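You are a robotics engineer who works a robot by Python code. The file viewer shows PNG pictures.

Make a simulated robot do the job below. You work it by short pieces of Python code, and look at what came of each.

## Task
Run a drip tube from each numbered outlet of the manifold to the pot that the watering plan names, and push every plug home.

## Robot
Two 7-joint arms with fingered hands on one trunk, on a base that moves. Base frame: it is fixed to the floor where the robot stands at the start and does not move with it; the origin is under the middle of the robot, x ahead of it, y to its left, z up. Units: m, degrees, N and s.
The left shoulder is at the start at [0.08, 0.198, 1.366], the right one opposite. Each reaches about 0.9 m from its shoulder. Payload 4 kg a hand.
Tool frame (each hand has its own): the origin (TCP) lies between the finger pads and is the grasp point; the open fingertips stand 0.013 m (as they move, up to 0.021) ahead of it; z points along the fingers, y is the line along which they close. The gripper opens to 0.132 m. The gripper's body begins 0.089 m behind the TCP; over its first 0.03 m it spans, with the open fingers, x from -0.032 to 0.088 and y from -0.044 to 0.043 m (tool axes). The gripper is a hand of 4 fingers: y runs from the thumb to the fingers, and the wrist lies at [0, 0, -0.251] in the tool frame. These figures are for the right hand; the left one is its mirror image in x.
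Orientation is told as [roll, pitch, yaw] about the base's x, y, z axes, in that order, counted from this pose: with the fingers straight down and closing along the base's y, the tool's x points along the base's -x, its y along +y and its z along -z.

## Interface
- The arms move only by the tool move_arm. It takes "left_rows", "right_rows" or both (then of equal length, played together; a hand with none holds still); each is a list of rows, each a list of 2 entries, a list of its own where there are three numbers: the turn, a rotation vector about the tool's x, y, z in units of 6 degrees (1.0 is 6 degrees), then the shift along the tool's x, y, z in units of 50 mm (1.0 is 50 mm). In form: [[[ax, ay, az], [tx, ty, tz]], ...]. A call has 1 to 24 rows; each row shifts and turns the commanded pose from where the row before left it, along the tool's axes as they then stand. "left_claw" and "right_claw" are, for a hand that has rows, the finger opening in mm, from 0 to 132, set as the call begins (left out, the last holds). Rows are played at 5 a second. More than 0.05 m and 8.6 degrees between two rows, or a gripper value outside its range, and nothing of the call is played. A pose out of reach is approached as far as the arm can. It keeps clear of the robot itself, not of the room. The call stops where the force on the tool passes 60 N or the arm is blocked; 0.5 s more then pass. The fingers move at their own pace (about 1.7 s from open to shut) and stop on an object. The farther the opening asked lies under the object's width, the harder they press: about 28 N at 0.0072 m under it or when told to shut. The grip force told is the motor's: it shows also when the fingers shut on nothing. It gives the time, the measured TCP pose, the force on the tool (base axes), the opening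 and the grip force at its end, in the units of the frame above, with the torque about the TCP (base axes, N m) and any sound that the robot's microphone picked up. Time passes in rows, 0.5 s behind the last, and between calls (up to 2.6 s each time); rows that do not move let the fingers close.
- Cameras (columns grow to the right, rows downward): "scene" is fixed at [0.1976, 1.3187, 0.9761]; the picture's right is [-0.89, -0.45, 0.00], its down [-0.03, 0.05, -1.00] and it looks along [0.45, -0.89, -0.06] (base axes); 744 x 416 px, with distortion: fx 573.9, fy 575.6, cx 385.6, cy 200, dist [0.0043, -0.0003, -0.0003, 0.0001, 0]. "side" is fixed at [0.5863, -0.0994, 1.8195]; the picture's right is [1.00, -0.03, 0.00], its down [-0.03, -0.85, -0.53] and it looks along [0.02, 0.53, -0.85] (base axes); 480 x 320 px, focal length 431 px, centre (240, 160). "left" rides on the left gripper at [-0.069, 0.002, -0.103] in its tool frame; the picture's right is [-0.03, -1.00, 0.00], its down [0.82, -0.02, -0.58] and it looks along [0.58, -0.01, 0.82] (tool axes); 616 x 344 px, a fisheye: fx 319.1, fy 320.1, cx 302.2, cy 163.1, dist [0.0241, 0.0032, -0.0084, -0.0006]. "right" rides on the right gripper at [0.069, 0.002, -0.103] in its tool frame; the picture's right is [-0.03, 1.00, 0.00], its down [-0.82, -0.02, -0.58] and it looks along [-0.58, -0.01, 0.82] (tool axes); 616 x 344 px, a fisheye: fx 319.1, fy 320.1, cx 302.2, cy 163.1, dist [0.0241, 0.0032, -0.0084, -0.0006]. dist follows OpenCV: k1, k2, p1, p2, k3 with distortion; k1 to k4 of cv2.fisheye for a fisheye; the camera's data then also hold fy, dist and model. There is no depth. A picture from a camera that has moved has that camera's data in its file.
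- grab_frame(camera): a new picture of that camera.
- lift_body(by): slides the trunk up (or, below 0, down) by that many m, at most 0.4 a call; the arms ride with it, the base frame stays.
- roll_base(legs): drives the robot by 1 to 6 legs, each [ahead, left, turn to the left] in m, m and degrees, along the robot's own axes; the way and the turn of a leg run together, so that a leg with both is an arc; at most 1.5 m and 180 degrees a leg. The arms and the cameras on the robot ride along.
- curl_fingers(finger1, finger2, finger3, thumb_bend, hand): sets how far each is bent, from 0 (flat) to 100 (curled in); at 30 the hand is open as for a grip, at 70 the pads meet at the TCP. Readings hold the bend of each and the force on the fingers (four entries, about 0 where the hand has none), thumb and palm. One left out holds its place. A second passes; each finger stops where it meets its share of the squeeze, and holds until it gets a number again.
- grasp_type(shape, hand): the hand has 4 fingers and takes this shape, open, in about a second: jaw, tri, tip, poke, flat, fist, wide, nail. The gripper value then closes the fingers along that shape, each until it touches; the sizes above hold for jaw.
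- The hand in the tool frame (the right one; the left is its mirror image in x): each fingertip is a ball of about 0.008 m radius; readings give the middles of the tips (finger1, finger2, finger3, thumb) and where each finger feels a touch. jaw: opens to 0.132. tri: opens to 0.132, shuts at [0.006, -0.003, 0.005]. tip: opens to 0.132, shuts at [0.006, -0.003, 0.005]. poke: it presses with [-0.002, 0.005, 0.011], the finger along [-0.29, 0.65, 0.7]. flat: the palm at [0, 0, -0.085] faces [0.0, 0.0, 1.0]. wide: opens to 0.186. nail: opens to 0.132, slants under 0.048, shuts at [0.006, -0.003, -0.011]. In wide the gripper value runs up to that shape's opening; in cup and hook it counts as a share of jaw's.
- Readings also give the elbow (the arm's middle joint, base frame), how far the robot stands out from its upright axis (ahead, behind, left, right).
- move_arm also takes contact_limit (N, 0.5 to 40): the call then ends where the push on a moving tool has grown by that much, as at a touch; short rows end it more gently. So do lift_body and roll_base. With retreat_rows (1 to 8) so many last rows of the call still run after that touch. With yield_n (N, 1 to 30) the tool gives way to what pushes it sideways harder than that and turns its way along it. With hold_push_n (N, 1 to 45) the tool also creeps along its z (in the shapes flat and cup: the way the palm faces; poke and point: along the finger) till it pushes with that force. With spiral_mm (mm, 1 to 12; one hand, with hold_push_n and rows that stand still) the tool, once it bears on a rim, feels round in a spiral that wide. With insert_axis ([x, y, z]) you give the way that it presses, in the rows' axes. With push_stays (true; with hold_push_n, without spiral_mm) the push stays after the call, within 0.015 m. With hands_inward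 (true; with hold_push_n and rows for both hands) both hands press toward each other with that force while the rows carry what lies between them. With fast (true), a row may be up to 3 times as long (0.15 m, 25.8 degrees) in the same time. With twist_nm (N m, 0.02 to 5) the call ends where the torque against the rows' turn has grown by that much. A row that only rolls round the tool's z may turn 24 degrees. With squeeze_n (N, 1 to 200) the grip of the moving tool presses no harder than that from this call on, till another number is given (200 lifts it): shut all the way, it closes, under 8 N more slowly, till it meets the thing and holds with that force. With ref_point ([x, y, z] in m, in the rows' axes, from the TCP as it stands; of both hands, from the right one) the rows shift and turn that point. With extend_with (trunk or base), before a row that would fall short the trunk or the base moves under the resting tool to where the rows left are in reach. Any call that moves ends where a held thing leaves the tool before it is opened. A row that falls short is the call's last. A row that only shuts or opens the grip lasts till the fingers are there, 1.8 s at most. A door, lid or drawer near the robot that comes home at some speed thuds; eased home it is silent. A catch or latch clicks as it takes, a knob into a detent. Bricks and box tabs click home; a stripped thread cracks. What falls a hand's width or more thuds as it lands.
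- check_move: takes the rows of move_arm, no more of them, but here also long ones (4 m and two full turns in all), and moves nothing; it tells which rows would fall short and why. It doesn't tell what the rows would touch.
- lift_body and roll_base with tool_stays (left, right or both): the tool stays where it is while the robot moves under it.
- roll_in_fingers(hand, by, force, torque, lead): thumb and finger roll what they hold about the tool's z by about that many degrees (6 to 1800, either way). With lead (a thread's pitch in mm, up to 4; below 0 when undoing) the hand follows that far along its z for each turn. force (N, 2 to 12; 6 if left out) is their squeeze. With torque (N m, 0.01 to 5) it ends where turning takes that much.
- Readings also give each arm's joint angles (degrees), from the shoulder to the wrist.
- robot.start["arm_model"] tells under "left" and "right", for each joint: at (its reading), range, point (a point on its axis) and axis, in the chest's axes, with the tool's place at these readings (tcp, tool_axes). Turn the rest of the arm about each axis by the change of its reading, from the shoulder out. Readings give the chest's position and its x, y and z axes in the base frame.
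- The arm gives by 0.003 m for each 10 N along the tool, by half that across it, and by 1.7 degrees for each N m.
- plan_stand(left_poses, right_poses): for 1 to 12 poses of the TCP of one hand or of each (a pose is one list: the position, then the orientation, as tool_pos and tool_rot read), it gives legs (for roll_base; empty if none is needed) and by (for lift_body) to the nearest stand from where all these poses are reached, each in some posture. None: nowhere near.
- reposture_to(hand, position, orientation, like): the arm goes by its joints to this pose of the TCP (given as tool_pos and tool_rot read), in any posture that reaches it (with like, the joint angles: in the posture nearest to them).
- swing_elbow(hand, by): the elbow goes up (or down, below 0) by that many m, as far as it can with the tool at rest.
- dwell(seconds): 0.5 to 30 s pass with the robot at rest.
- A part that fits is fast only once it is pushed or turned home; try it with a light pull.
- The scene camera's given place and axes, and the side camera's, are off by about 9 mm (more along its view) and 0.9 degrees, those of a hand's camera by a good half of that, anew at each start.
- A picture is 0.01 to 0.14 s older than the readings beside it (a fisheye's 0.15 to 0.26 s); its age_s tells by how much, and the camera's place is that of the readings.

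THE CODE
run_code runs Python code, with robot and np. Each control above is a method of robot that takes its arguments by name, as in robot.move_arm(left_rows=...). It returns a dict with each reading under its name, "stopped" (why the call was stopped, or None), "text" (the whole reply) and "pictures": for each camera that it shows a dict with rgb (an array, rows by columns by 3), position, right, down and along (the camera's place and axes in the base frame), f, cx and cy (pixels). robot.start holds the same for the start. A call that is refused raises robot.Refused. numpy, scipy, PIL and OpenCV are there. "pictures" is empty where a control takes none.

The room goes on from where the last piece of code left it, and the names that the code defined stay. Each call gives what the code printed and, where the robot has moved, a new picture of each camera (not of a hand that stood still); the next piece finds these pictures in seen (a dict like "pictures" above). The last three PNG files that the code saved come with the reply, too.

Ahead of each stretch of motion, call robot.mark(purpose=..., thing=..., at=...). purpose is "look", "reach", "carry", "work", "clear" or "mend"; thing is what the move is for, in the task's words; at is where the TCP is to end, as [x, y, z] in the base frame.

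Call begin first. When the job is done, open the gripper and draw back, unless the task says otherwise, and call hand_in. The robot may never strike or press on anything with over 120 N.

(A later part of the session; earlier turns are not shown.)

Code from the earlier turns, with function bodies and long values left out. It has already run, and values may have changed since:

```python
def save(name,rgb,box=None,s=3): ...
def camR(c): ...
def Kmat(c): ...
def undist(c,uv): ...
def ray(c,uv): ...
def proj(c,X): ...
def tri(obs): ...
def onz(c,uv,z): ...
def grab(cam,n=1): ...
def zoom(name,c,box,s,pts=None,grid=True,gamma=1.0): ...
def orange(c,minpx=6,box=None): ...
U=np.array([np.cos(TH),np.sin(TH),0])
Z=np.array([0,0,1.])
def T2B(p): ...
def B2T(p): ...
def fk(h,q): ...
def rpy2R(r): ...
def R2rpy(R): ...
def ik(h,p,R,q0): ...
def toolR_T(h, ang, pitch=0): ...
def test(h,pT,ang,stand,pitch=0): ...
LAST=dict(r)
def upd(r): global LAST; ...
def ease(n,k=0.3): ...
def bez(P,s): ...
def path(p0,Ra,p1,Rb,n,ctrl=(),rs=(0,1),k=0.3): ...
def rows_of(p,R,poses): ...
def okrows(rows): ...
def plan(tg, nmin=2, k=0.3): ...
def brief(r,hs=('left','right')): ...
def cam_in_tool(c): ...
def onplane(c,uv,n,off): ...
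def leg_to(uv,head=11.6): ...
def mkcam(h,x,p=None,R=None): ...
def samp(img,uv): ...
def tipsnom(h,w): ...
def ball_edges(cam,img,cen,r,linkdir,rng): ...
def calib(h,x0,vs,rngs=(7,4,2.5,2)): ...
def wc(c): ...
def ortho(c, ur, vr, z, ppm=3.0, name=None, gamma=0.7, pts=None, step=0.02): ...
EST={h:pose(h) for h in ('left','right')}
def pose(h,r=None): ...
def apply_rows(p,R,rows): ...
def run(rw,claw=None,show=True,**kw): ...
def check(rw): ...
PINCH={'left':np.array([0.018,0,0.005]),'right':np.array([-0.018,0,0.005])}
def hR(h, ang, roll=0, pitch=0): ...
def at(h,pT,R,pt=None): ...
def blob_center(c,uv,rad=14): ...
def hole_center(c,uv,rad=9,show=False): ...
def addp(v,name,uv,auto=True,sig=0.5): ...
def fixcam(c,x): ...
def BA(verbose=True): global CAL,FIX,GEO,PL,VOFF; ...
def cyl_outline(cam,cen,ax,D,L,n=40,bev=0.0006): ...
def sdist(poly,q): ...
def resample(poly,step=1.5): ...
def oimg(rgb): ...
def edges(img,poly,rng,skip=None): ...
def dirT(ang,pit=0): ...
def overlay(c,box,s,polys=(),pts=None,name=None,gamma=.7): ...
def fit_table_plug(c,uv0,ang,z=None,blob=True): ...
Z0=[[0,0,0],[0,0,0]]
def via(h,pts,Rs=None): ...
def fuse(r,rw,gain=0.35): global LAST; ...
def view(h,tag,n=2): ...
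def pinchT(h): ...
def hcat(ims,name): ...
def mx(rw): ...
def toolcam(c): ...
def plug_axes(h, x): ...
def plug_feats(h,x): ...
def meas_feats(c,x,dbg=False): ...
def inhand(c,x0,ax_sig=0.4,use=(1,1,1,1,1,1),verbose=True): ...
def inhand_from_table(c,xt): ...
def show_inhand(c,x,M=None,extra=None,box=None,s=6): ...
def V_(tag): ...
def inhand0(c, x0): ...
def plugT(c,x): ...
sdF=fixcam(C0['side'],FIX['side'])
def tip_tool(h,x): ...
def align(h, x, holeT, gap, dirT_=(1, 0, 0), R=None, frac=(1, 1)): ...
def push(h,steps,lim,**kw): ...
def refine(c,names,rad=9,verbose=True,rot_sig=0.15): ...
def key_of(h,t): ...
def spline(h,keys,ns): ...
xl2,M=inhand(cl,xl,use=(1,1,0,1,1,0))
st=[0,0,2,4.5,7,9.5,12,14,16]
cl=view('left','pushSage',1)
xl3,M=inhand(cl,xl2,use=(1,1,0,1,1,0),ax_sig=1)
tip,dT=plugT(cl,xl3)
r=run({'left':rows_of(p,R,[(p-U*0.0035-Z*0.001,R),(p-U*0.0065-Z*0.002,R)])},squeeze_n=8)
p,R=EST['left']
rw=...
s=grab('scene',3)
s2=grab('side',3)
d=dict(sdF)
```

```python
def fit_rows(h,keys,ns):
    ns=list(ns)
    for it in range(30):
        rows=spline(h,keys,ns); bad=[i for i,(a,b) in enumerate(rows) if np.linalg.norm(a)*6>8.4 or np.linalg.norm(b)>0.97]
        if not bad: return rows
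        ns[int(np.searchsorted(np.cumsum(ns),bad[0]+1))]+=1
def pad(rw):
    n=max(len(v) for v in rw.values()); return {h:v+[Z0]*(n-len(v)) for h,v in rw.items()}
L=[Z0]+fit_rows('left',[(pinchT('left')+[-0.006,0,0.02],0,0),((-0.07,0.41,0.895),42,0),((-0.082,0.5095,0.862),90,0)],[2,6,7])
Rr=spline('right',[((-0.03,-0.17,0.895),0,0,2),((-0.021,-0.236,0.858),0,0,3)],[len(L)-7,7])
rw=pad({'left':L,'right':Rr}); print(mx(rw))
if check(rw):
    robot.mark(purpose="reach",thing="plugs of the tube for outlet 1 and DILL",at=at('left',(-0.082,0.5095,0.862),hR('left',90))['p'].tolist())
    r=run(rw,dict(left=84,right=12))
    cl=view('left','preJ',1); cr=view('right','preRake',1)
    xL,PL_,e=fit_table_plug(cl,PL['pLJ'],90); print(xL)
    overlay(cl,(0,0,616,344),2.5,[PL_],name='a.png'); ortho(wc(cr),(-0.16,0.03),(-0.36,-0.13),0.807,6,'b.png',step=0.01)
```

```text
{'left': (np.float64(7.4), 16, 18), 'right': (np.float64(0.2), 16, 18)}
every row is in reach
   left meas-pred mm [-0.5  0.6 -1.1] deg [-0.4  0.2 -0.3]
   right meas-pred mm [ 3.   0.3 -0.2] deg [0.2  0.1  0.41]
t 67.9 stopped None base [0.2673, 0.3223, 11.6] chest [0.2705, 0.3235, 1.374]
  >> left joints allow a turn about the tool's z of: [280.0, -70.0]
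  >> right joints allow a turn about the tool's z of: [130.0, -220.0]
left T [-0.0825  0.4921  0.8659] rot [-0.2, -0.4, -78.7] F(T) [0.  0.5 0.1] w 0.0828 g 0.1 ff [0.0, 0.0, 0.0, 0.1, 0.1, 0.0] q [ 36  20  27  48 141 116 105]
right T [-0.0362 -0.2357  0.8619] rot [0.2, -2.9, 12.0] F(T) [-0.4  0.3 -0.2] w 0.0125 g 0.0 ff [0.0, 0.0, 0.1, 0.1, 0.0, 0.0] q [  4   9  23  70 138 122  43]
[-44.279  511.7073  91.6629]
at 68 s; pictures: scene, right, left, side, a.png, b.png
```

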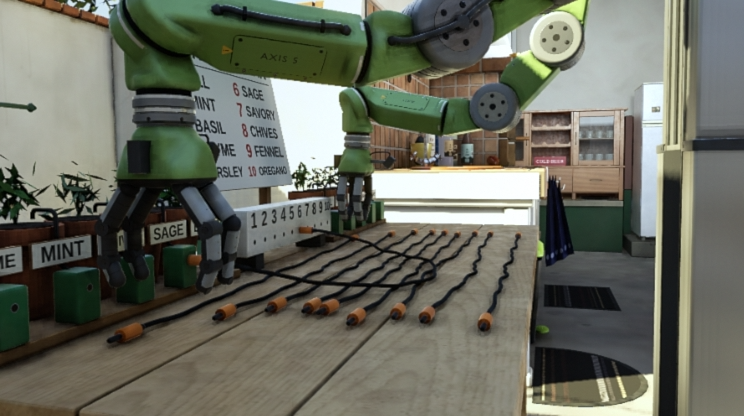

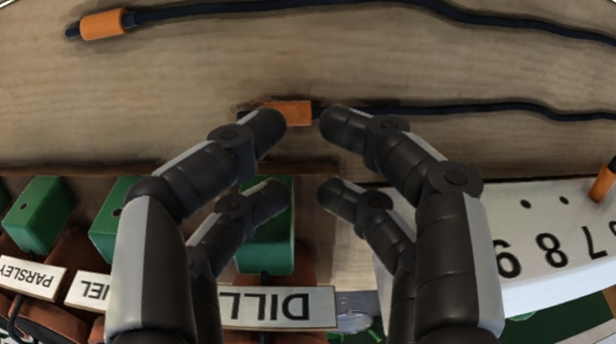

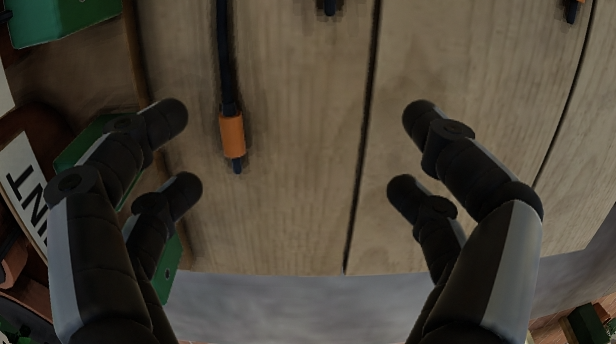

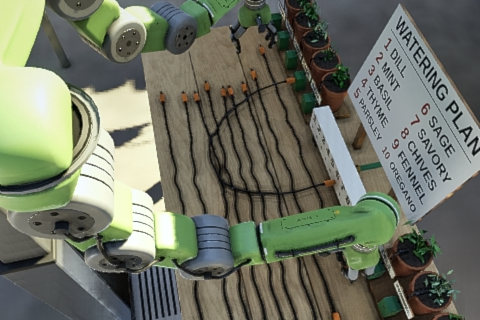

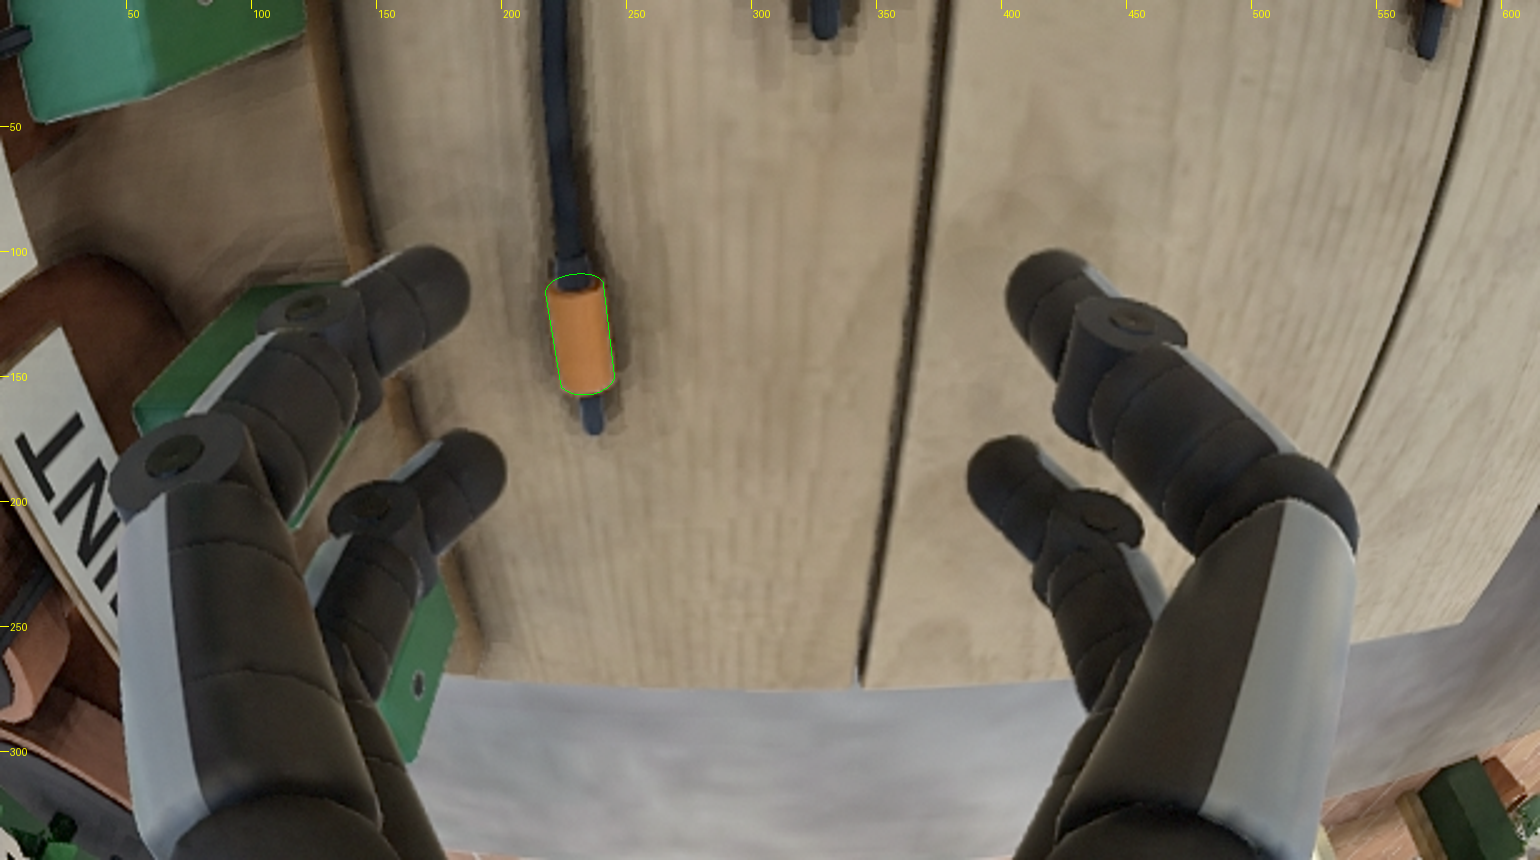

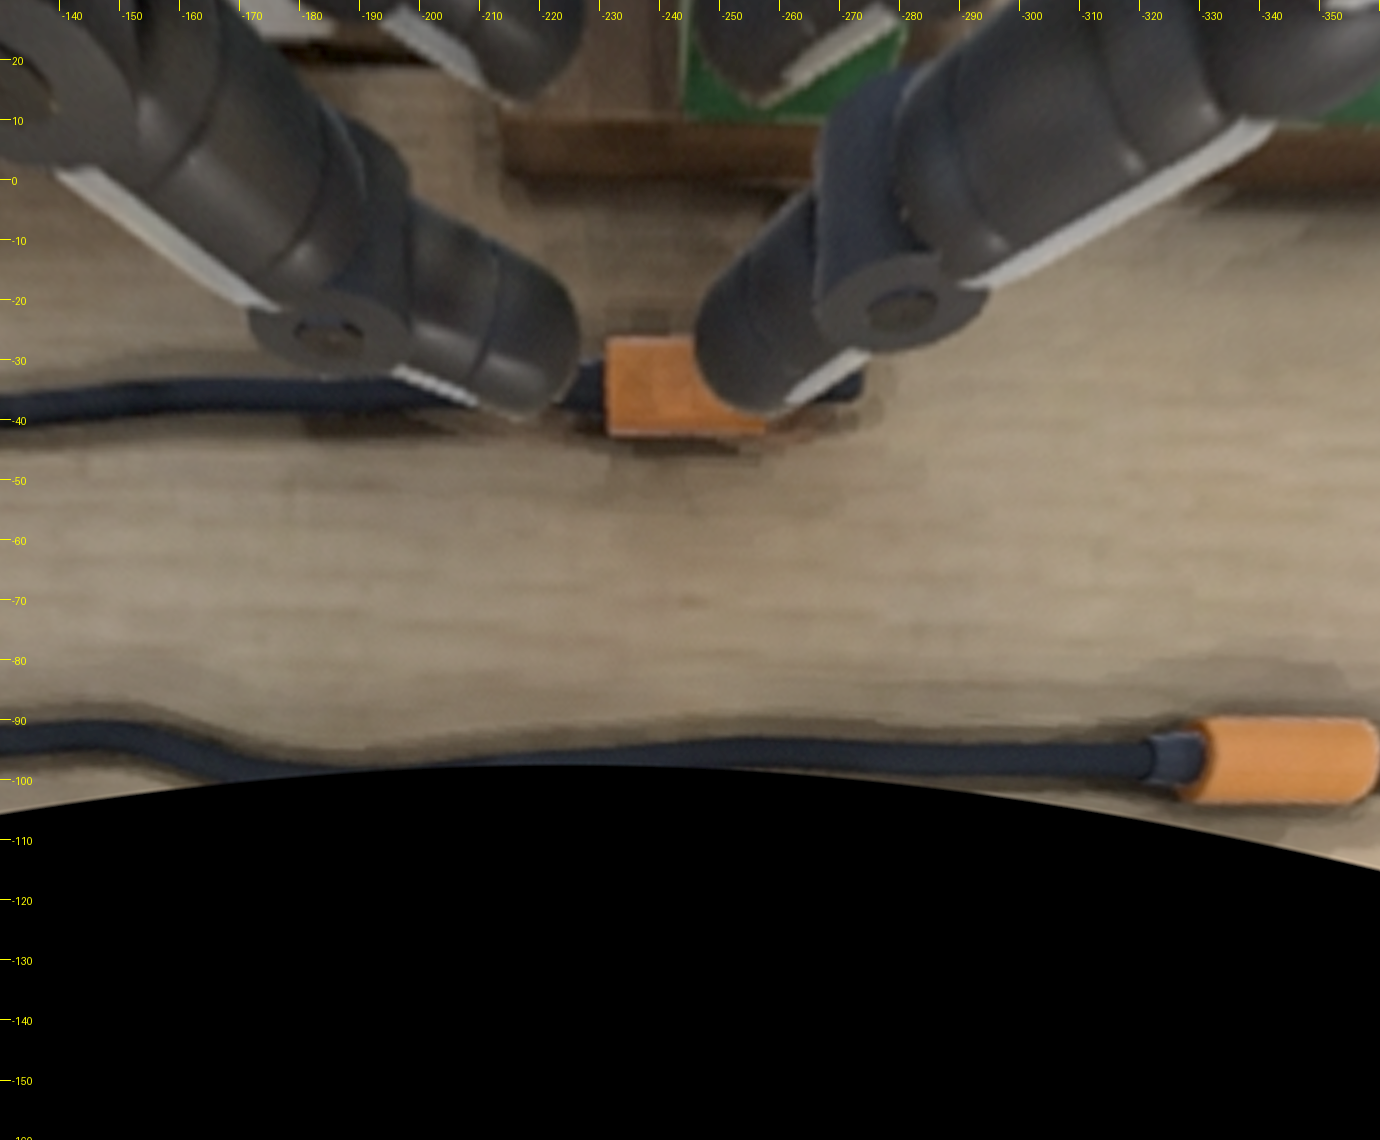

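```python
import inspect
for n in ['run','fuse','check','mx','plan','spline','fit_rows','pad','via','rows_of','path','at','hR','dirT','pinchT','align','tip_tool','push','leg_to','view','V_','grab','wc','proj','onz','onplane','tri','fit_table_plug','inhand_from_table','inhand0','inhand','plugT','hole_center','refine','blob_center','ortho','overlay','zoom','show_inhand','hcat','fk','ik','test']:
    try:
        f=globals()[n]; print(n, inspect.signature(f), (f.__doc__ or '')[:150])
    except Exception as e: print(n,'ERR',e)
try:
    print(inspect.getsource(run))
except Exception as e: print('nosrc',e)
print(PINCH, PL)
print({k:np.round(v,4) for k,v in HOLE.items()})
print(pinchT('left'),pinchT('right'))
```

```text
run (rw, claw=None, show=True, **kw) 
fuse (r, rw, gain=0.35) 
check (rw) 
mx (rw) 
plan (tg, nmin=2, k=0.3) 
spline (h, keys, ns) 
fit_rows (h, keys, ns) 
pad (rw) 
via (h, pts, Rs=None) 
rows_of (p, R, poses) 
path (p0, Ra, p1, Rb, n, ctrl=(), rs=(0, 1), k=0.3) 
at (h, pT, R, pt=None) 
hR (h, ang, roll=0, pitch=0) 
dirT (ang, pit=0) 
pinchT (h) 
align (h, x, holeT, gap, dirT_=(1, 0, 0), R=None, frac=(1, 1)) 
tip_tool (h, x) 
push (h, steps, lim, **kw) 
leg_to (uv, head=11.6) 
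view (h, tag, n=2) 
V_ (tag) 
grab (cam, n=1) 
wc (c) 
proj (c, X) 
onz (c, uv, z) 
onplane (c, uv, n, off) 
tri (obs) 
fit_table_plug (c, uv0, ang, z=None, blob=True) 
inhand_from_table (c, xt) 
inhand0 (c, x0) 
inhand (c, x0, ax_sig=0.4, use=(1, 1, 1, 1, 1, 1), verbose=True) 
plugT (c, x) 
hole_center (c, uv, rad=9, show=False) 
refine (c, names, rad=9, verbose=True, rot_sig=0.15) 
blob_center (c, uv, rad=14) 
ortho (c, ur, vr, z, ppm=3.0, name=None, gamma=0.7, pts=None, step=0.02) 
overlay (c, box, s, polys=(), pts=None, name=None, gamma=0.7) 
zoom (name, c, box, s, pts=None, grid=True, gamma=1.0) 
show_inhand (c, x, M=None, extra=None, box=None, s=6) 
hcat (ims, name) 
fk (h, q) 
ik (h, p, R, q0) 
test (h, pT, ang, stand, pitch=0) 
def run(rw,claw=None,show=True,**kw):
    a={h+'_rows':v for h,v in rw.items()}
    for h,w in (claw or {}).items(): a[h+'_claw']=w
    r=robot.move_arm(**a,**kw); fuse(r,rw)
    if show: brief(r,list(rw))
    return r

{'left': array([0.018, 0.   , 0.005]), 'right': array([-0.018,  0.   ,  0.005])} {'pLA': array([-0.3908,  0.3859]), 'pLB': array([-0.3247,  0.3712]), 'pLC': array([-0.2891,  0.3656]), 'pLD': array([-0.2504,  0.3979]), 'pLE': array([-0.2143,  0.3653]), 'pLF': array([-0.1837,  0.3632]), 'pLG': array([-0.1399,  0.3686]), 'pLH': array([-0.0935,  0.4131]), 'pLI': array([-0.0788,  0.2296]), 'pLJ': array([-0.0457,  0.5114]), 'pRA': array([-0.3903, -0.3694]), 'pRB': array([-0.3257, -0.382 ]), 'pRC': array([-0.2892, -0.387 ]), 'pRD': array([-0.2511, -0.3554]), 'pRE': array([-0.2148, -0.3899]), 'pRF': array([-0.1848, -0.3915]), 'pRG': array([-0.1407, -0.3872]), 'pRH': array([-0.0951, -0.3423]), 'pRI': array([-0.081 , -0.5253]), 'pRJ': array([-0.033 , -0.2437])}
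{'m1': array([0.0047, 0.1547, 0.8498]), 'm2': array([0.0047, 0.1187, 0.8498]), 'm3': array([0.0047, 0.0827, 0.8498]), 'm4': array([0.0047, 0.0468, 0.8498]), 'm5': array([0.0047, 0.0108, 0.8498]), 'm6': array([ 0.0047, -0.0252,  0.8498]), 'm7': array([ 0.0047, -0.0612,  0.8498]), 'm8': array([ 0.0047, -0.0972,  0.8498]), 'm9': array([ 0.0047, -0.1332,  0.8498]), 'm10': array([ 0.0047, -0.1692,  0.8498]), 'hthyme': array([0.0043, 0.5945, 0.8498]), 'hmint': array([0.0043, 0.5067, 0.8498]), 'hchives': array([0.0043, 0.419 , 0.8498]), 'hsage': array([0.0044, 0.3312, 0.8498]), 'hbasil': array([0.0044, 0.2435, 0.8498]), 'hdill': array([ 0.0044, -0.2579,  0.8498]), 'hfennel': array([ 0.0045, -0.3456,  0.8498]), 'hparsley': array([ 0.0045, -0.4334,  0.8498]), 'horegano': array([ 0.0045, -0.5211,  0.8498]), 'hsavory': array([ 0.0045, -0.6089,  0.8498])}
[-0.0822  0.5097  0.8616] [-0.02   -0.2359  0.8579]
at 68 s; pictures: none, as the robot has not moved
```

```python
cs=grab('scene',2); cd=grab('side',2)
cl=view('left','J_l0'); cr=view('right','J_r0')
zoom('a.png',cs,(0,0,744,416),2,grid=False,gamma=.8)
zoom('b.png',cd,(0,0,480,320),3,grid=False,gamma=.8)
hcat([zoom(None,cl,(0,0,616,344),1.5,gamma=.7),zoom(None,cr,(0,0,616,344),1.5,gamma=.7)],'c.png')
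print(LAST['text'])
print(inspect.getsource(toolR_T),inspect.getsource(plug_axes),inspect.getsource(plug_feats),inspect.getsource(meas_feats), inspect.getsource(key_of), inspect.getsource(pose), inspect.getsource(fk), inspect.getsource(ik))
```

```text
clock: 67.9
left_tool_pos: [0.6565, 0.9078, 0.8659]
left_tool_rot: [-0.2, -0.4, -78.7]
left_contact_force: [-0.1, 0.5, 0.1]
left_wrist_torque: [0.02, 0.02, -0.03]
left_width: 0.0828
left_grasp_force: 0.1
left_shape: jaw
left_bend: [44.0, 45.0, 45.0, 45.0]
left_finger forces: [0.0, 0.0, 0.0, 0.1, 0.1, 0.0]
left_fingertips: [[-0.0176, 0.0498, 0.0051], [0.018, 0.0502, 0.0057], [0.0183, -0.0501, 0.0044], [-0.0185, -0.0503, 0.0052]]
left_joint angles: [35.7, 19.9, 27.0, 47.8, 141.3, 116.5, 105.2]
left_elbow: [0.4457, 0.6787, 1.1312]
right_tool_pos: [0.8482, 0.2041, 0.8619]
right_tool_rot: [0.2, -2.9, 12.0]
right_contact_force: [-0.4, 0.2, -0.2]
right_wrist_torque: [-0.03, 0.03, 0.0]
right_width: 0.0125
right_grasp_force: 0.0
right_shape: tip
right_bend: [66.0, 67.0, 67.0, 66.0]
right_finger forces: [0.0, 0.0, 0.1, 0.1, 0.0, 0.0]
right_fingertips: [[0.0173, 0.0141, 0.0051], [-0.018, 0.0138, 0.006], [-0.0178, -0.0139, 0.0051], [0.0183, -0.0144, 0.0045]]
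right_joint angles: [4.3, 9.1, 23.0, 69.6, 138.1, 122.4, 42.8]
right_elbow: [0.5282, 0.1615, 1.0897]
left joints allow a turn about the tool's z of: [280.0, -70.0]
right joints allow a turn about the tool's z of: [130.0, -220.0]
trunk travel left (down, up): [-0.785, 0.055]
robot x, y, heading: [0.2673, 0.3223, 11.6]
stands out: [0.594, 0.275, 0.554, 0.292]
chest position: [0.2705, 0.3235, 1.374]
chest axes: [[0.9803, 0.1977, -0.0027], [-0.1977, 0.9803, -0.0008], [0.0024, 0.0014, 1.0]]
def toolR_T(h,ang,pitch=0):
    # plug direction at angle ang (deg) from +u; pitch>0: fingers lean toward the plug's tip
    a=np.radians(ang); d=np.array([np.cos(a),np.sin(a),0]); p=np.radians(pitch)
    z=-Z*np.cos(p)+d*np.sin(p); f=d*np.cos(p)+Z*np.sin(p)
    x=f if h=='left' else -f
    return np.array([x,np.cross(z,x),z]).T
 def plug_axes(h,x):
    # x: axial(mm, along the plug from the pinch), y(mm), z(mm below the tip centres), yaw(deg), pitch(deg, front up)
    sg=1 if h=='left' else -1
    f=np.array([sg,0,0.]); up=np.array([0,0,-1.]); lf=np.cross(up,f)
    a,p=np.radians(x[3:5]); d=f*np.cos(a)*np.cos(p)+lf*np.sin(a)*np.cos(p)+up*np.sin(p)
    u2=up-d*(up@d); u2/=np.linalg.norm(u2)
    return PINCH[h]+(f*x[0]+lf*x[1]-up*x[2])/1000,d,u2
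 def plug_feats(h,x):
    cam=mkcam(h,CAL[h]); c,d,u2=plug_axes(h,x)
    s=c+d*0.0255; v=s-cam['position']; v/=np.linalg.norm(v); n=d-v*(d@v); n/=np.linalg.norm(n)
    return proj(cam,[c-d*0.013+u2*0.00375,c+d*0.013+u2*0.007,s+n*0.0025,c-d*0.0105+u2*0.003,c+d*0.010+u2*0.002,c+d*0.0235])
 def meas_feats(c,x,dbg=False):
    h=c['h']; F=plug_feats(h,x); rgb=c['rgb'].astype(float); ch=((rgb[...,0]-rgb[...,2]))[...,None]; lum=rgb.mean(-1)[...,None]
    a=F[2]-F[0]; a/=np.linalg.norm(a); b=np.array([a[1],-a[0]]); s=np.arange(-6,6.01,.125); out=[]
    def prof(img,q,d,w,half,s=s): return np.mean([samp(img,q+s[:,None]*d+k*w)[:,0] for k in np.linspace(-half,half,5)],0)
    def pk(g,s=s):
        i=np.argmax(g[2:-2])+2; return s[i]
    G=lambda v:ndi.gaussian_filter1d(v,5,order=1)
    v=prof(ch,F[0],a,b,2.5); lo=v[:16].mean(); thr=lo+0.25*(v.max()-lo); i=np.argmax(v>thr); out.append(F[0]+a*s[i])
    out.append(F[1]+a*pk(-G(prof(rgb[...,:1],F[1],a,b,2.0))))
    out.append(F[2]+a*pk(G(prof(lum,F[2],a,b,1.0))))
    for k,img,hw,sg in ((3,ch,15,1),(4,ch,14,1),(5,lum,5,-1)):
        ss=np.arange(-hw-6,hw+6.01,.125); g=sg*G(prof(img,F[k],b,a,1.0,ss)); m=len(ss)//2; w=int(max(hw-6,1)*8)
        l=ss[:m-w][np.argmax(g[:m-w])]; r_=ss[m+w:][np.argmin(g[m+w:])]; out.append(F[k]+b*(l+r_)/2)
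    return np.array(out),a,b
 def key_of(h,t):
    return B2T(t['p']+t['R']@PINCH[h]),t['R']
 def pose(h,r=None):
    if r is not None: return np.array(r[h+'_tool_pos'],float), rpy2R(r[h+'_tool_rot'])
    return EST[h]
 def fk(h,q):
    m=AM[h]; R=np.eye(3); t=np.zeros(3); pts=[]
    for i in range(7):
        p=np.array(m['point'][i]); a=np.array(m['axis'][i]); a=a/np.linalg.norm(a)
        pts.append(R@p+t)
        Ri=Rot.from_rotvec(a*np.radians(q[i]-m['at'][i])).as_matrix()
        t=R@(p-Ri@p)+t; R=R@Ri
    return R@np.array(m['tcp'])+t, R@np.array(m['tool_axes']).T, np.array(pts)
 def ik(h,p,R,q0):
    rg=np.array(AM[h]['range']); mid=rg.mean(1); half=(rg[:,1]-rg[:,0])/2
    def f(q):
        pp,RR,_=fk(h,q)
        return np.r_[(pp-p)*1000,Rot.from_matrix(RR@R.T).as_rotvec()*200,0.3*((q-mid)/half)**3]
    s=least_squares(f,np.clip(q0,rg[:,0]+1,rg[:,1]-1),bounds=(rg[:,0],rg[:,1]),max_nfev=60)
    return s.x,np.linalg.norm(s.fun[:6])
at 68 s; pictures: a.png, b.png, c.png
```

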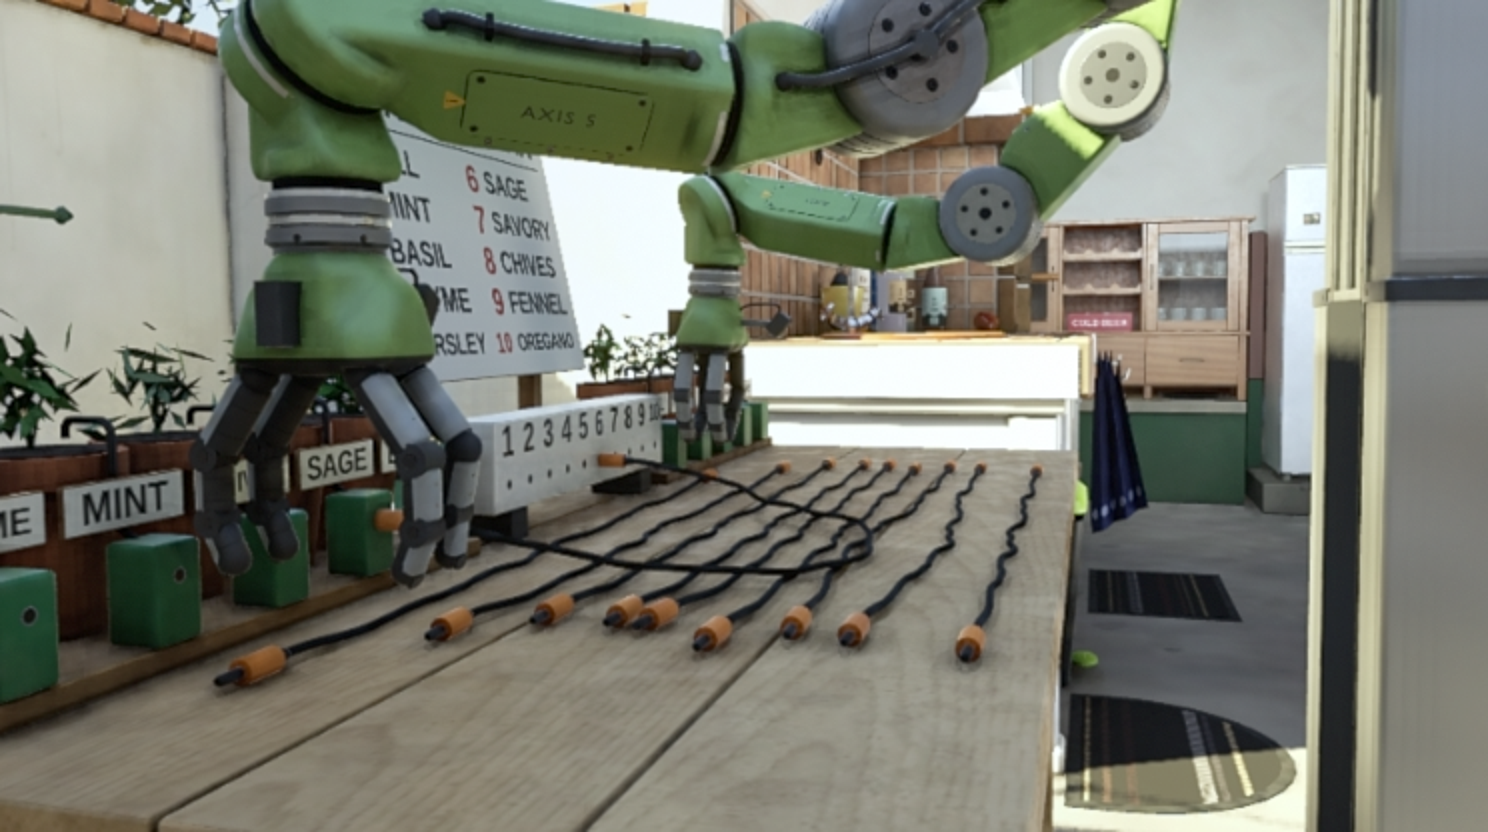

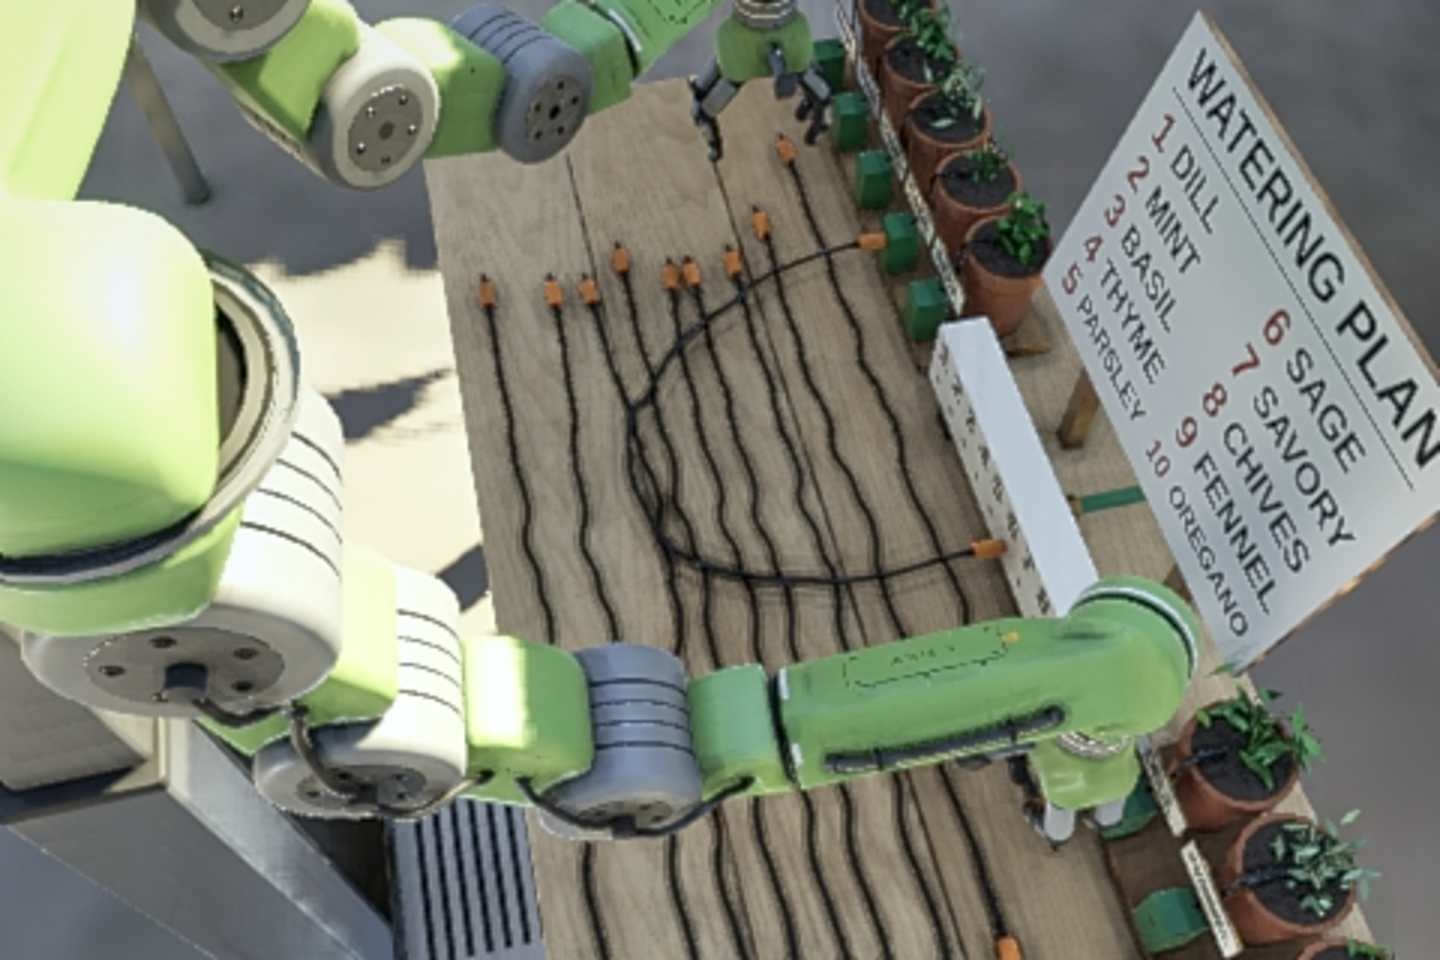

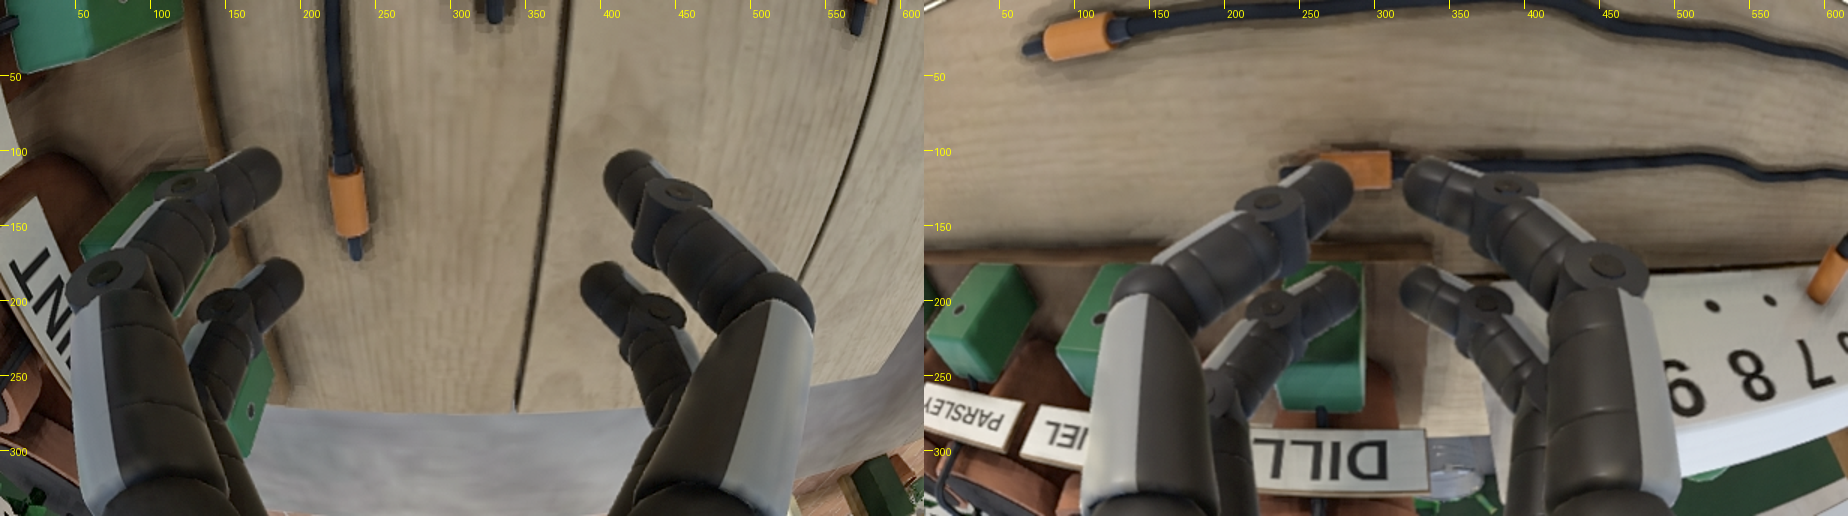

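```python
xR,_,_=fit_table_plug(cr,(-0.034,-0.244),-90); xL,_,_=fit_table_plug(cl,(-0.0443,0.5117),91)
print(xL,xR)
robot.mark(purpose='reach',thing='drip tube plugs (tube for outlet 1 and DILL)',at=T2B([-0.078,0.492,0.815]).tolist())
rw={'left':fit_rows('left',[(np.array([-0.0785,0.510,0.845]),90,0),(np.array([-0.0780,0.510,0.8105]),90,0)],[2,4]),
    'right':fit_rows('right',[(np.array([-0.0165,-0.236,0.842]),0,0,1),(np.array([-0.016,-0.236,0.8118]),0,0,0)],[2,4])}
rw=pad(rw); print(mx(rw))
if check(rw):
    r=run(rw,contact_limit=6,squeeze_n=8)
    print(pinchT('left'),pinchT('right'))
```

```text
[-44.3042 511.685   91.3512] [ -34.3968 -244.5916  -89.7851]
{'left': (np.float64(0.1), 11, 6), 'right': (np.float64(1.0), 10, 6)}
every row is in reach
   left meas-pred mm [-0.2 -0.8 -1.1] deg [-0.  -0.1 -0.1]
   right meas-pred mm [ 0.8  1.  -0.7] deg [ 0.2  0.1 -0.1]
t 70.5 stopped None base [0.2673, 0.3223, 11.6] chest [0.2707, 0.3236, 1.374]
  >> left joints allow a turn about the tool's z of: [290.0, -60.0]
  >> right joints allow a turn about the tool's z of: [120.0, -220.0]
left T [-0.0782  0.4912  0.8144] rot [0.1, 0.0, -78.5] F(T) [-0.2 -1.1  0.4] w 0.0828 g 0.1 ff [0.0, 0.0, 0.0, 0.0, 0.0, 0.0] q [ 36  25  18  43 148 104 112]
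right T [-0.0332 -0.235   0.8161] rot [0.2, 0.1, 11.5] F(T) [-0.1  0.2 -0.2] w 0.0125 g 0.1 ff [0.1, 0.1, 0.1, 0.0, 0.0, 0.1] q [  4  15  16  62 143 113  48]
[-0.0781  0.5097  0.8101] [-0.0157 -0.2357  0.8115]
at 70 s; pictures: scene, right, left, side
```

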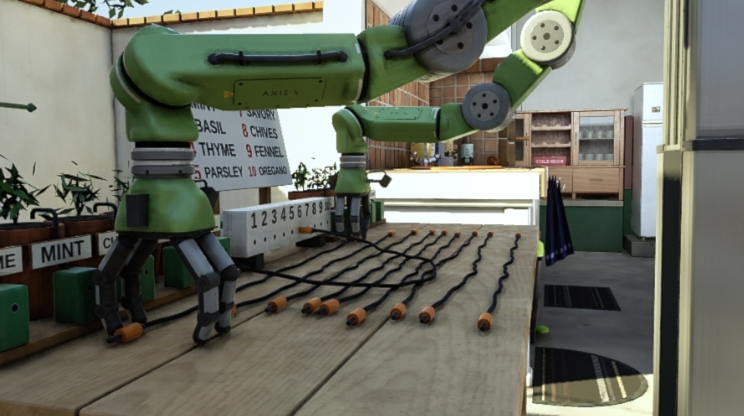

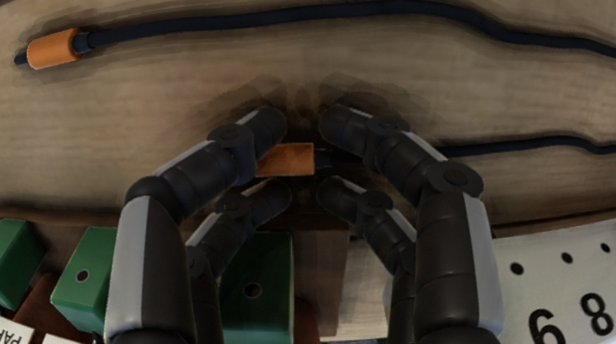

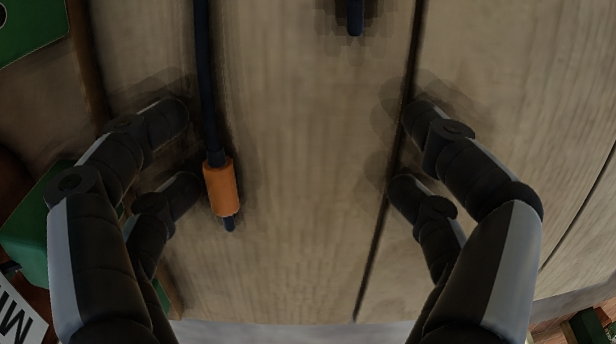

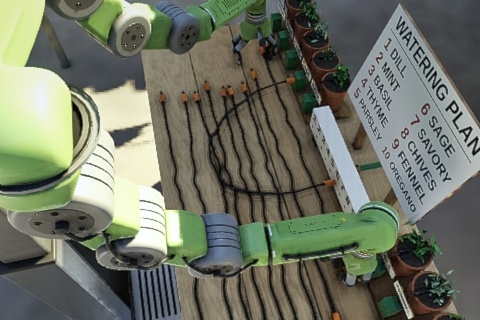

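```python
robot.mark(purpose='work',thing='drip tube plugs, drawn clear of the pot board',at=T2B([-0.072,-0.236,0.817]).tolist())
rw={'right':fit_rows('right',[(np.array([-0.032,-0.236,0.8112]),0,0,-3),(np.array([-0.056,-0.236,0.8110]),0,0,-5)],[3,4])}
rw['left']=[Z0]*len(rw['right'])
r=run(rw,claw=dict(left=22),contact_limit=8)
print(pinchT('left'),pinchT('right'))
```

```text
left meas-pred mm [-0.5 -0.7 -0.5] deg [-0.   -0.06 -0.06]
   right meas-pred mm [1.4 0.7 0.7] deg [ 0.2  -0.   -0.12]
t 72.6 stopped None base [0.2673, 0.3223, 11.6] chest [0.2703, 0.3233, 1.374]
  >> left joints allow a turn about the tool's z of: [290.0, -60.0]
  >> right joints allow a turn about the tool's z of: [130.0, -220.0]
right T [-0.0721 -0.2353  0.8182] rot [0.2, 5.0, 11.5] F(T) [-0.2 -0.4  0. ] w 0.0125 g 0.0 ff [0.0, 0.1, 0.0, 0.1, 0.0, 0.1] q [  4  10  20  64 137 123  43]
left T [-0.0786  0.491   0.8146] rot [0.1, 0.0, -78.5] F(T) [-0.2  0.4  0.2] w 0.0221 g 0.0 ff [0.1, 0.0, 0.3, 0.1, 0.0, 0.1] q [ 36  25  18  43 148 104 112]
[-0.0782  0.5095  0.8099] [-0.0555 -0.2358  0.8112]
at 73 s; pictures: scene, right, left, side
```

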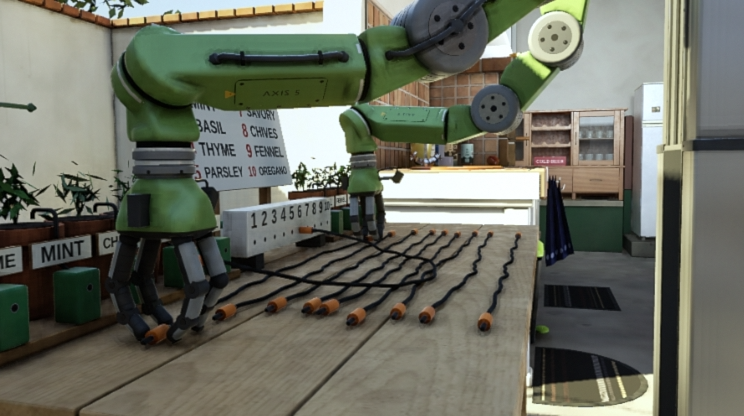

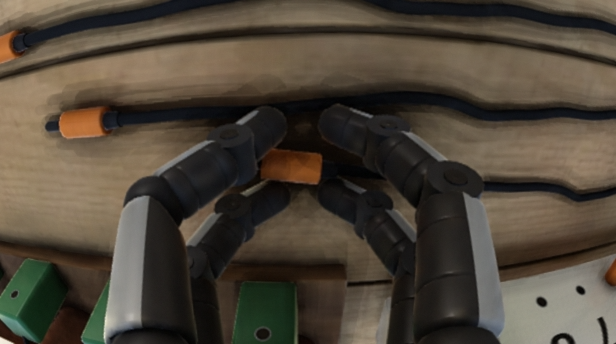

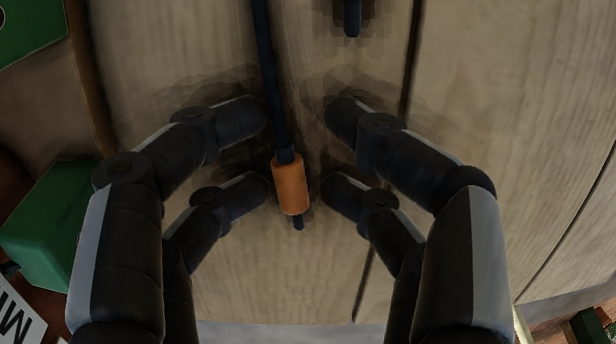

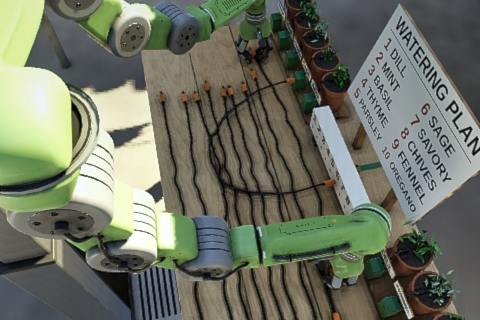

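```python
cl=view('left','J_l1'); cr=view('right','J_r1')
xR,oR,eR=fit_table_plug(cr,(-0.069,-0.244),-95); xL,oL,eL=fit_table_plug(cl,(-0.074,0.510),98)
print(xL,xR)
hcat([overlay(cl,(230,100,360,260),5,[oL]),overlay(cr,(220,90,400,250),5,[oR])],'a.png')
hcat([ortho(wc(cl),(-0.14,0.01),(0.38,0.56),0.804,4),ortho(wc(cr),(-0.16,0.01),(-0.36,-0.12),0.804,4)],'b.png')
```

```text
[-76.5636 507.9487  98.6052] [ -68.7525 -241.6178  -98.6714]
at 73 s; pictures: a.png, b.png
```

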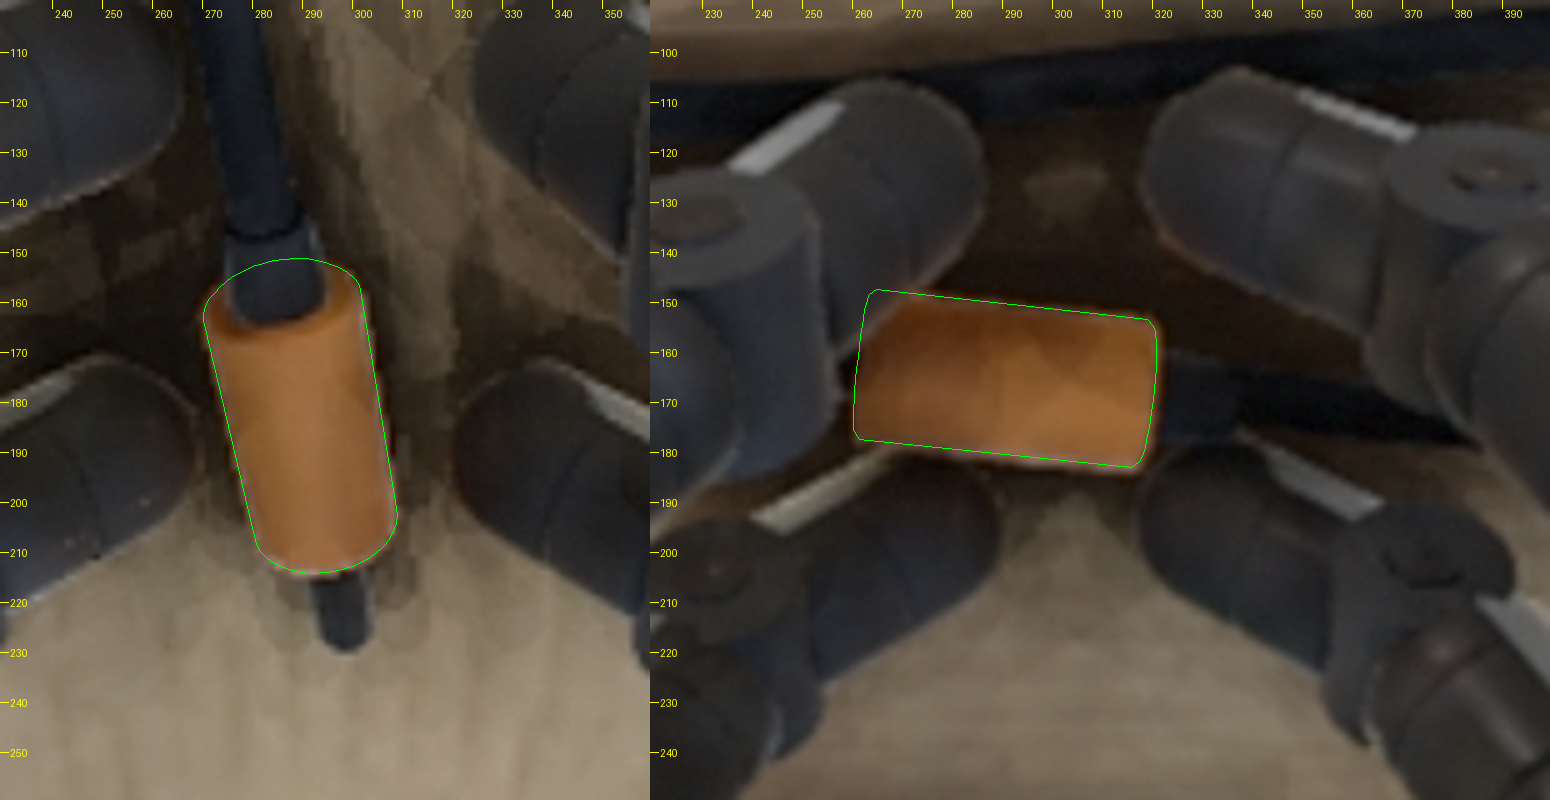

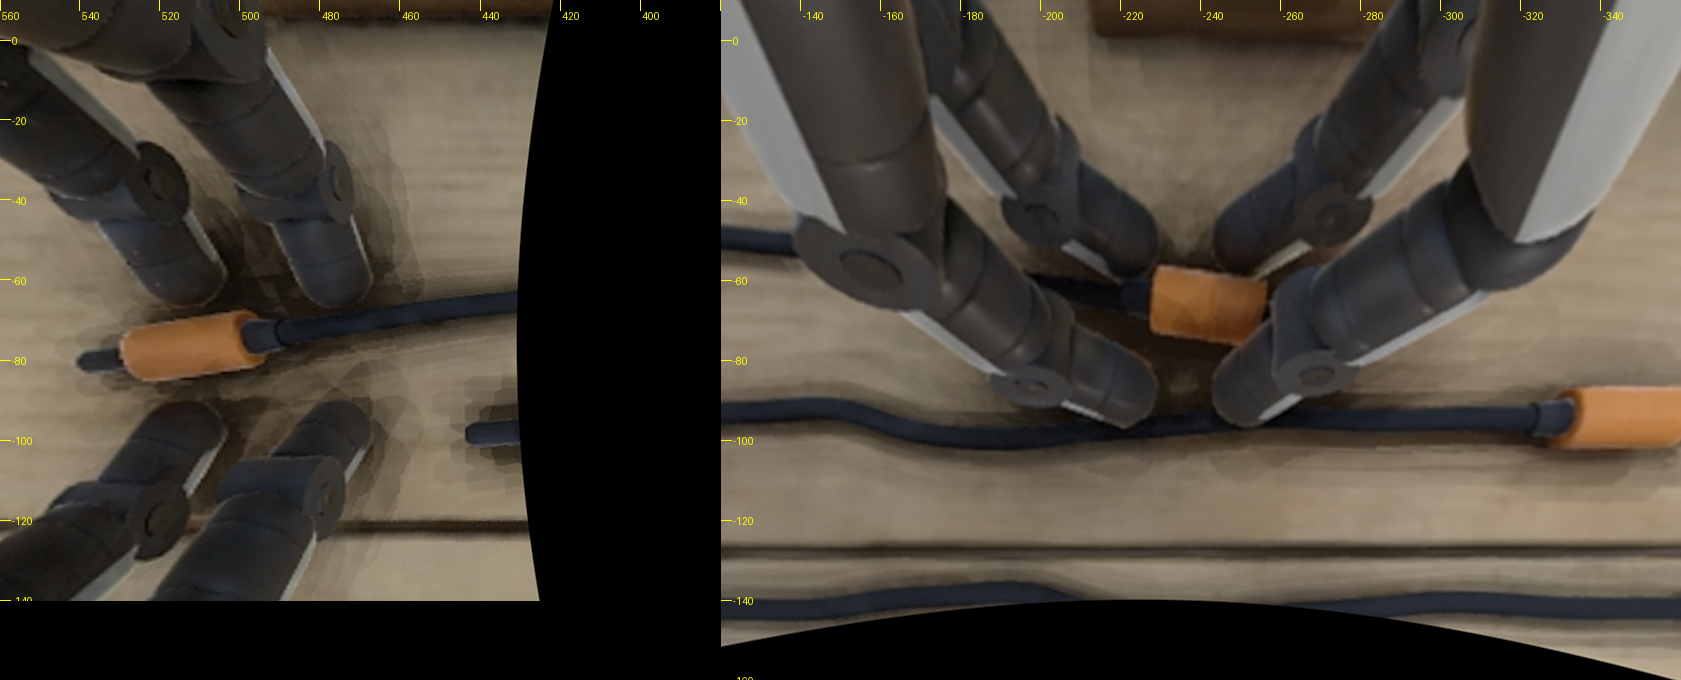

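```python
def gp(x,z=0.8092,back=1.3):
    d=dirT(x[2]); return np.array([x[0]/1000-d[0]*back/1000,x[1]/1000-d[1]*back/1000,z])
robot.mark(purpose='reach',thing='drip tube plugs (tube for outlet 1 and DILL)',at=at('right',gp(xR),hR('right',xR[2]))['p'].tolist())
rw={'right':fit_rows('right',[(np.array([-0.0545,-0.236,0.830]),-3,0,-3),(np.array([-0.066,-0.239,0.838]),-55,0,0),(gp(xR,0.830),xR[2],0,0)],[3,7,7]),
    'left':fit_rows('left',[(gp(xL,0.8094),xL[2],0,0)],[4])}
rw=pad(rw); print(mx(rw))
if check(rw):
    r=run(rw,claw=dict(right=19))
    print(pinchT('left'),pinchT('right'))
    cl=view('left','J_l2'); cr=view('right','J_r2')
    xR,oR,eR=fit_table_plug(cr,xR[:2]/1000,xR[2]); xL,oL,eL=fit_table_plug(cl,xL[:2]/1000,xL[2])
    print(xL,xR)
    hcat([overlay(cl,(230,80,380,260),4,[oL]),overlay(cr,(230,80,380,260),4,[oR])],'a.png')
```

```text
{'right': (np.float64(8.1), 8, 18), 'left': (np.float64(2.7), 2, 18)}
every row is in reach
   left meas-pred mm [ 0.3 -0.7 -0.5] deg [-0.   -0.    0.09]
   right meas-pred mm [ 0.6 -0.9 -0.9] deg [-0.2   0.03  0.37]
t 76.8 stopped None base [0.2673, 0.3223, 11.6] chest [0.2694, 0.3235, 1.3682]
  >> left joints allow a turn about the tool's z of: [300.0, -50.0]
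  >> right joints allow a turn about the tool's z of: [30.0, -320.0]
right T [-0.0653 -0.2234  0.8341] rot [0.0, -0.2, -86.7] F(T) [ 0.3  0.6 -0.4] w 0.0192 g 0.0 ff [0.1, 0.0, 0.0, 0.1, 0.0, 0.0] q [  3  10  13  78 135 126 141]
left T [-0.0733  0.4881  0.8139] rot [0.0, 0.0, -69.7] F(T) [ 0.4 -0.5  0.4] w 0.022 g 0.0 ff [0.0, 0.0, 0.3, 0.0, 0.0, 0.0] q [ 35  26  17  44 147 105 121]
[-0.0763  0.5064  0.8092] [-0.0683 -0.2407  0.8297]
[-76.9214 506.811   98.3827] [ -67.7068 -241.8814 -100.0214]
at 77 s; pictures: scene, right, left, side, a.png
```

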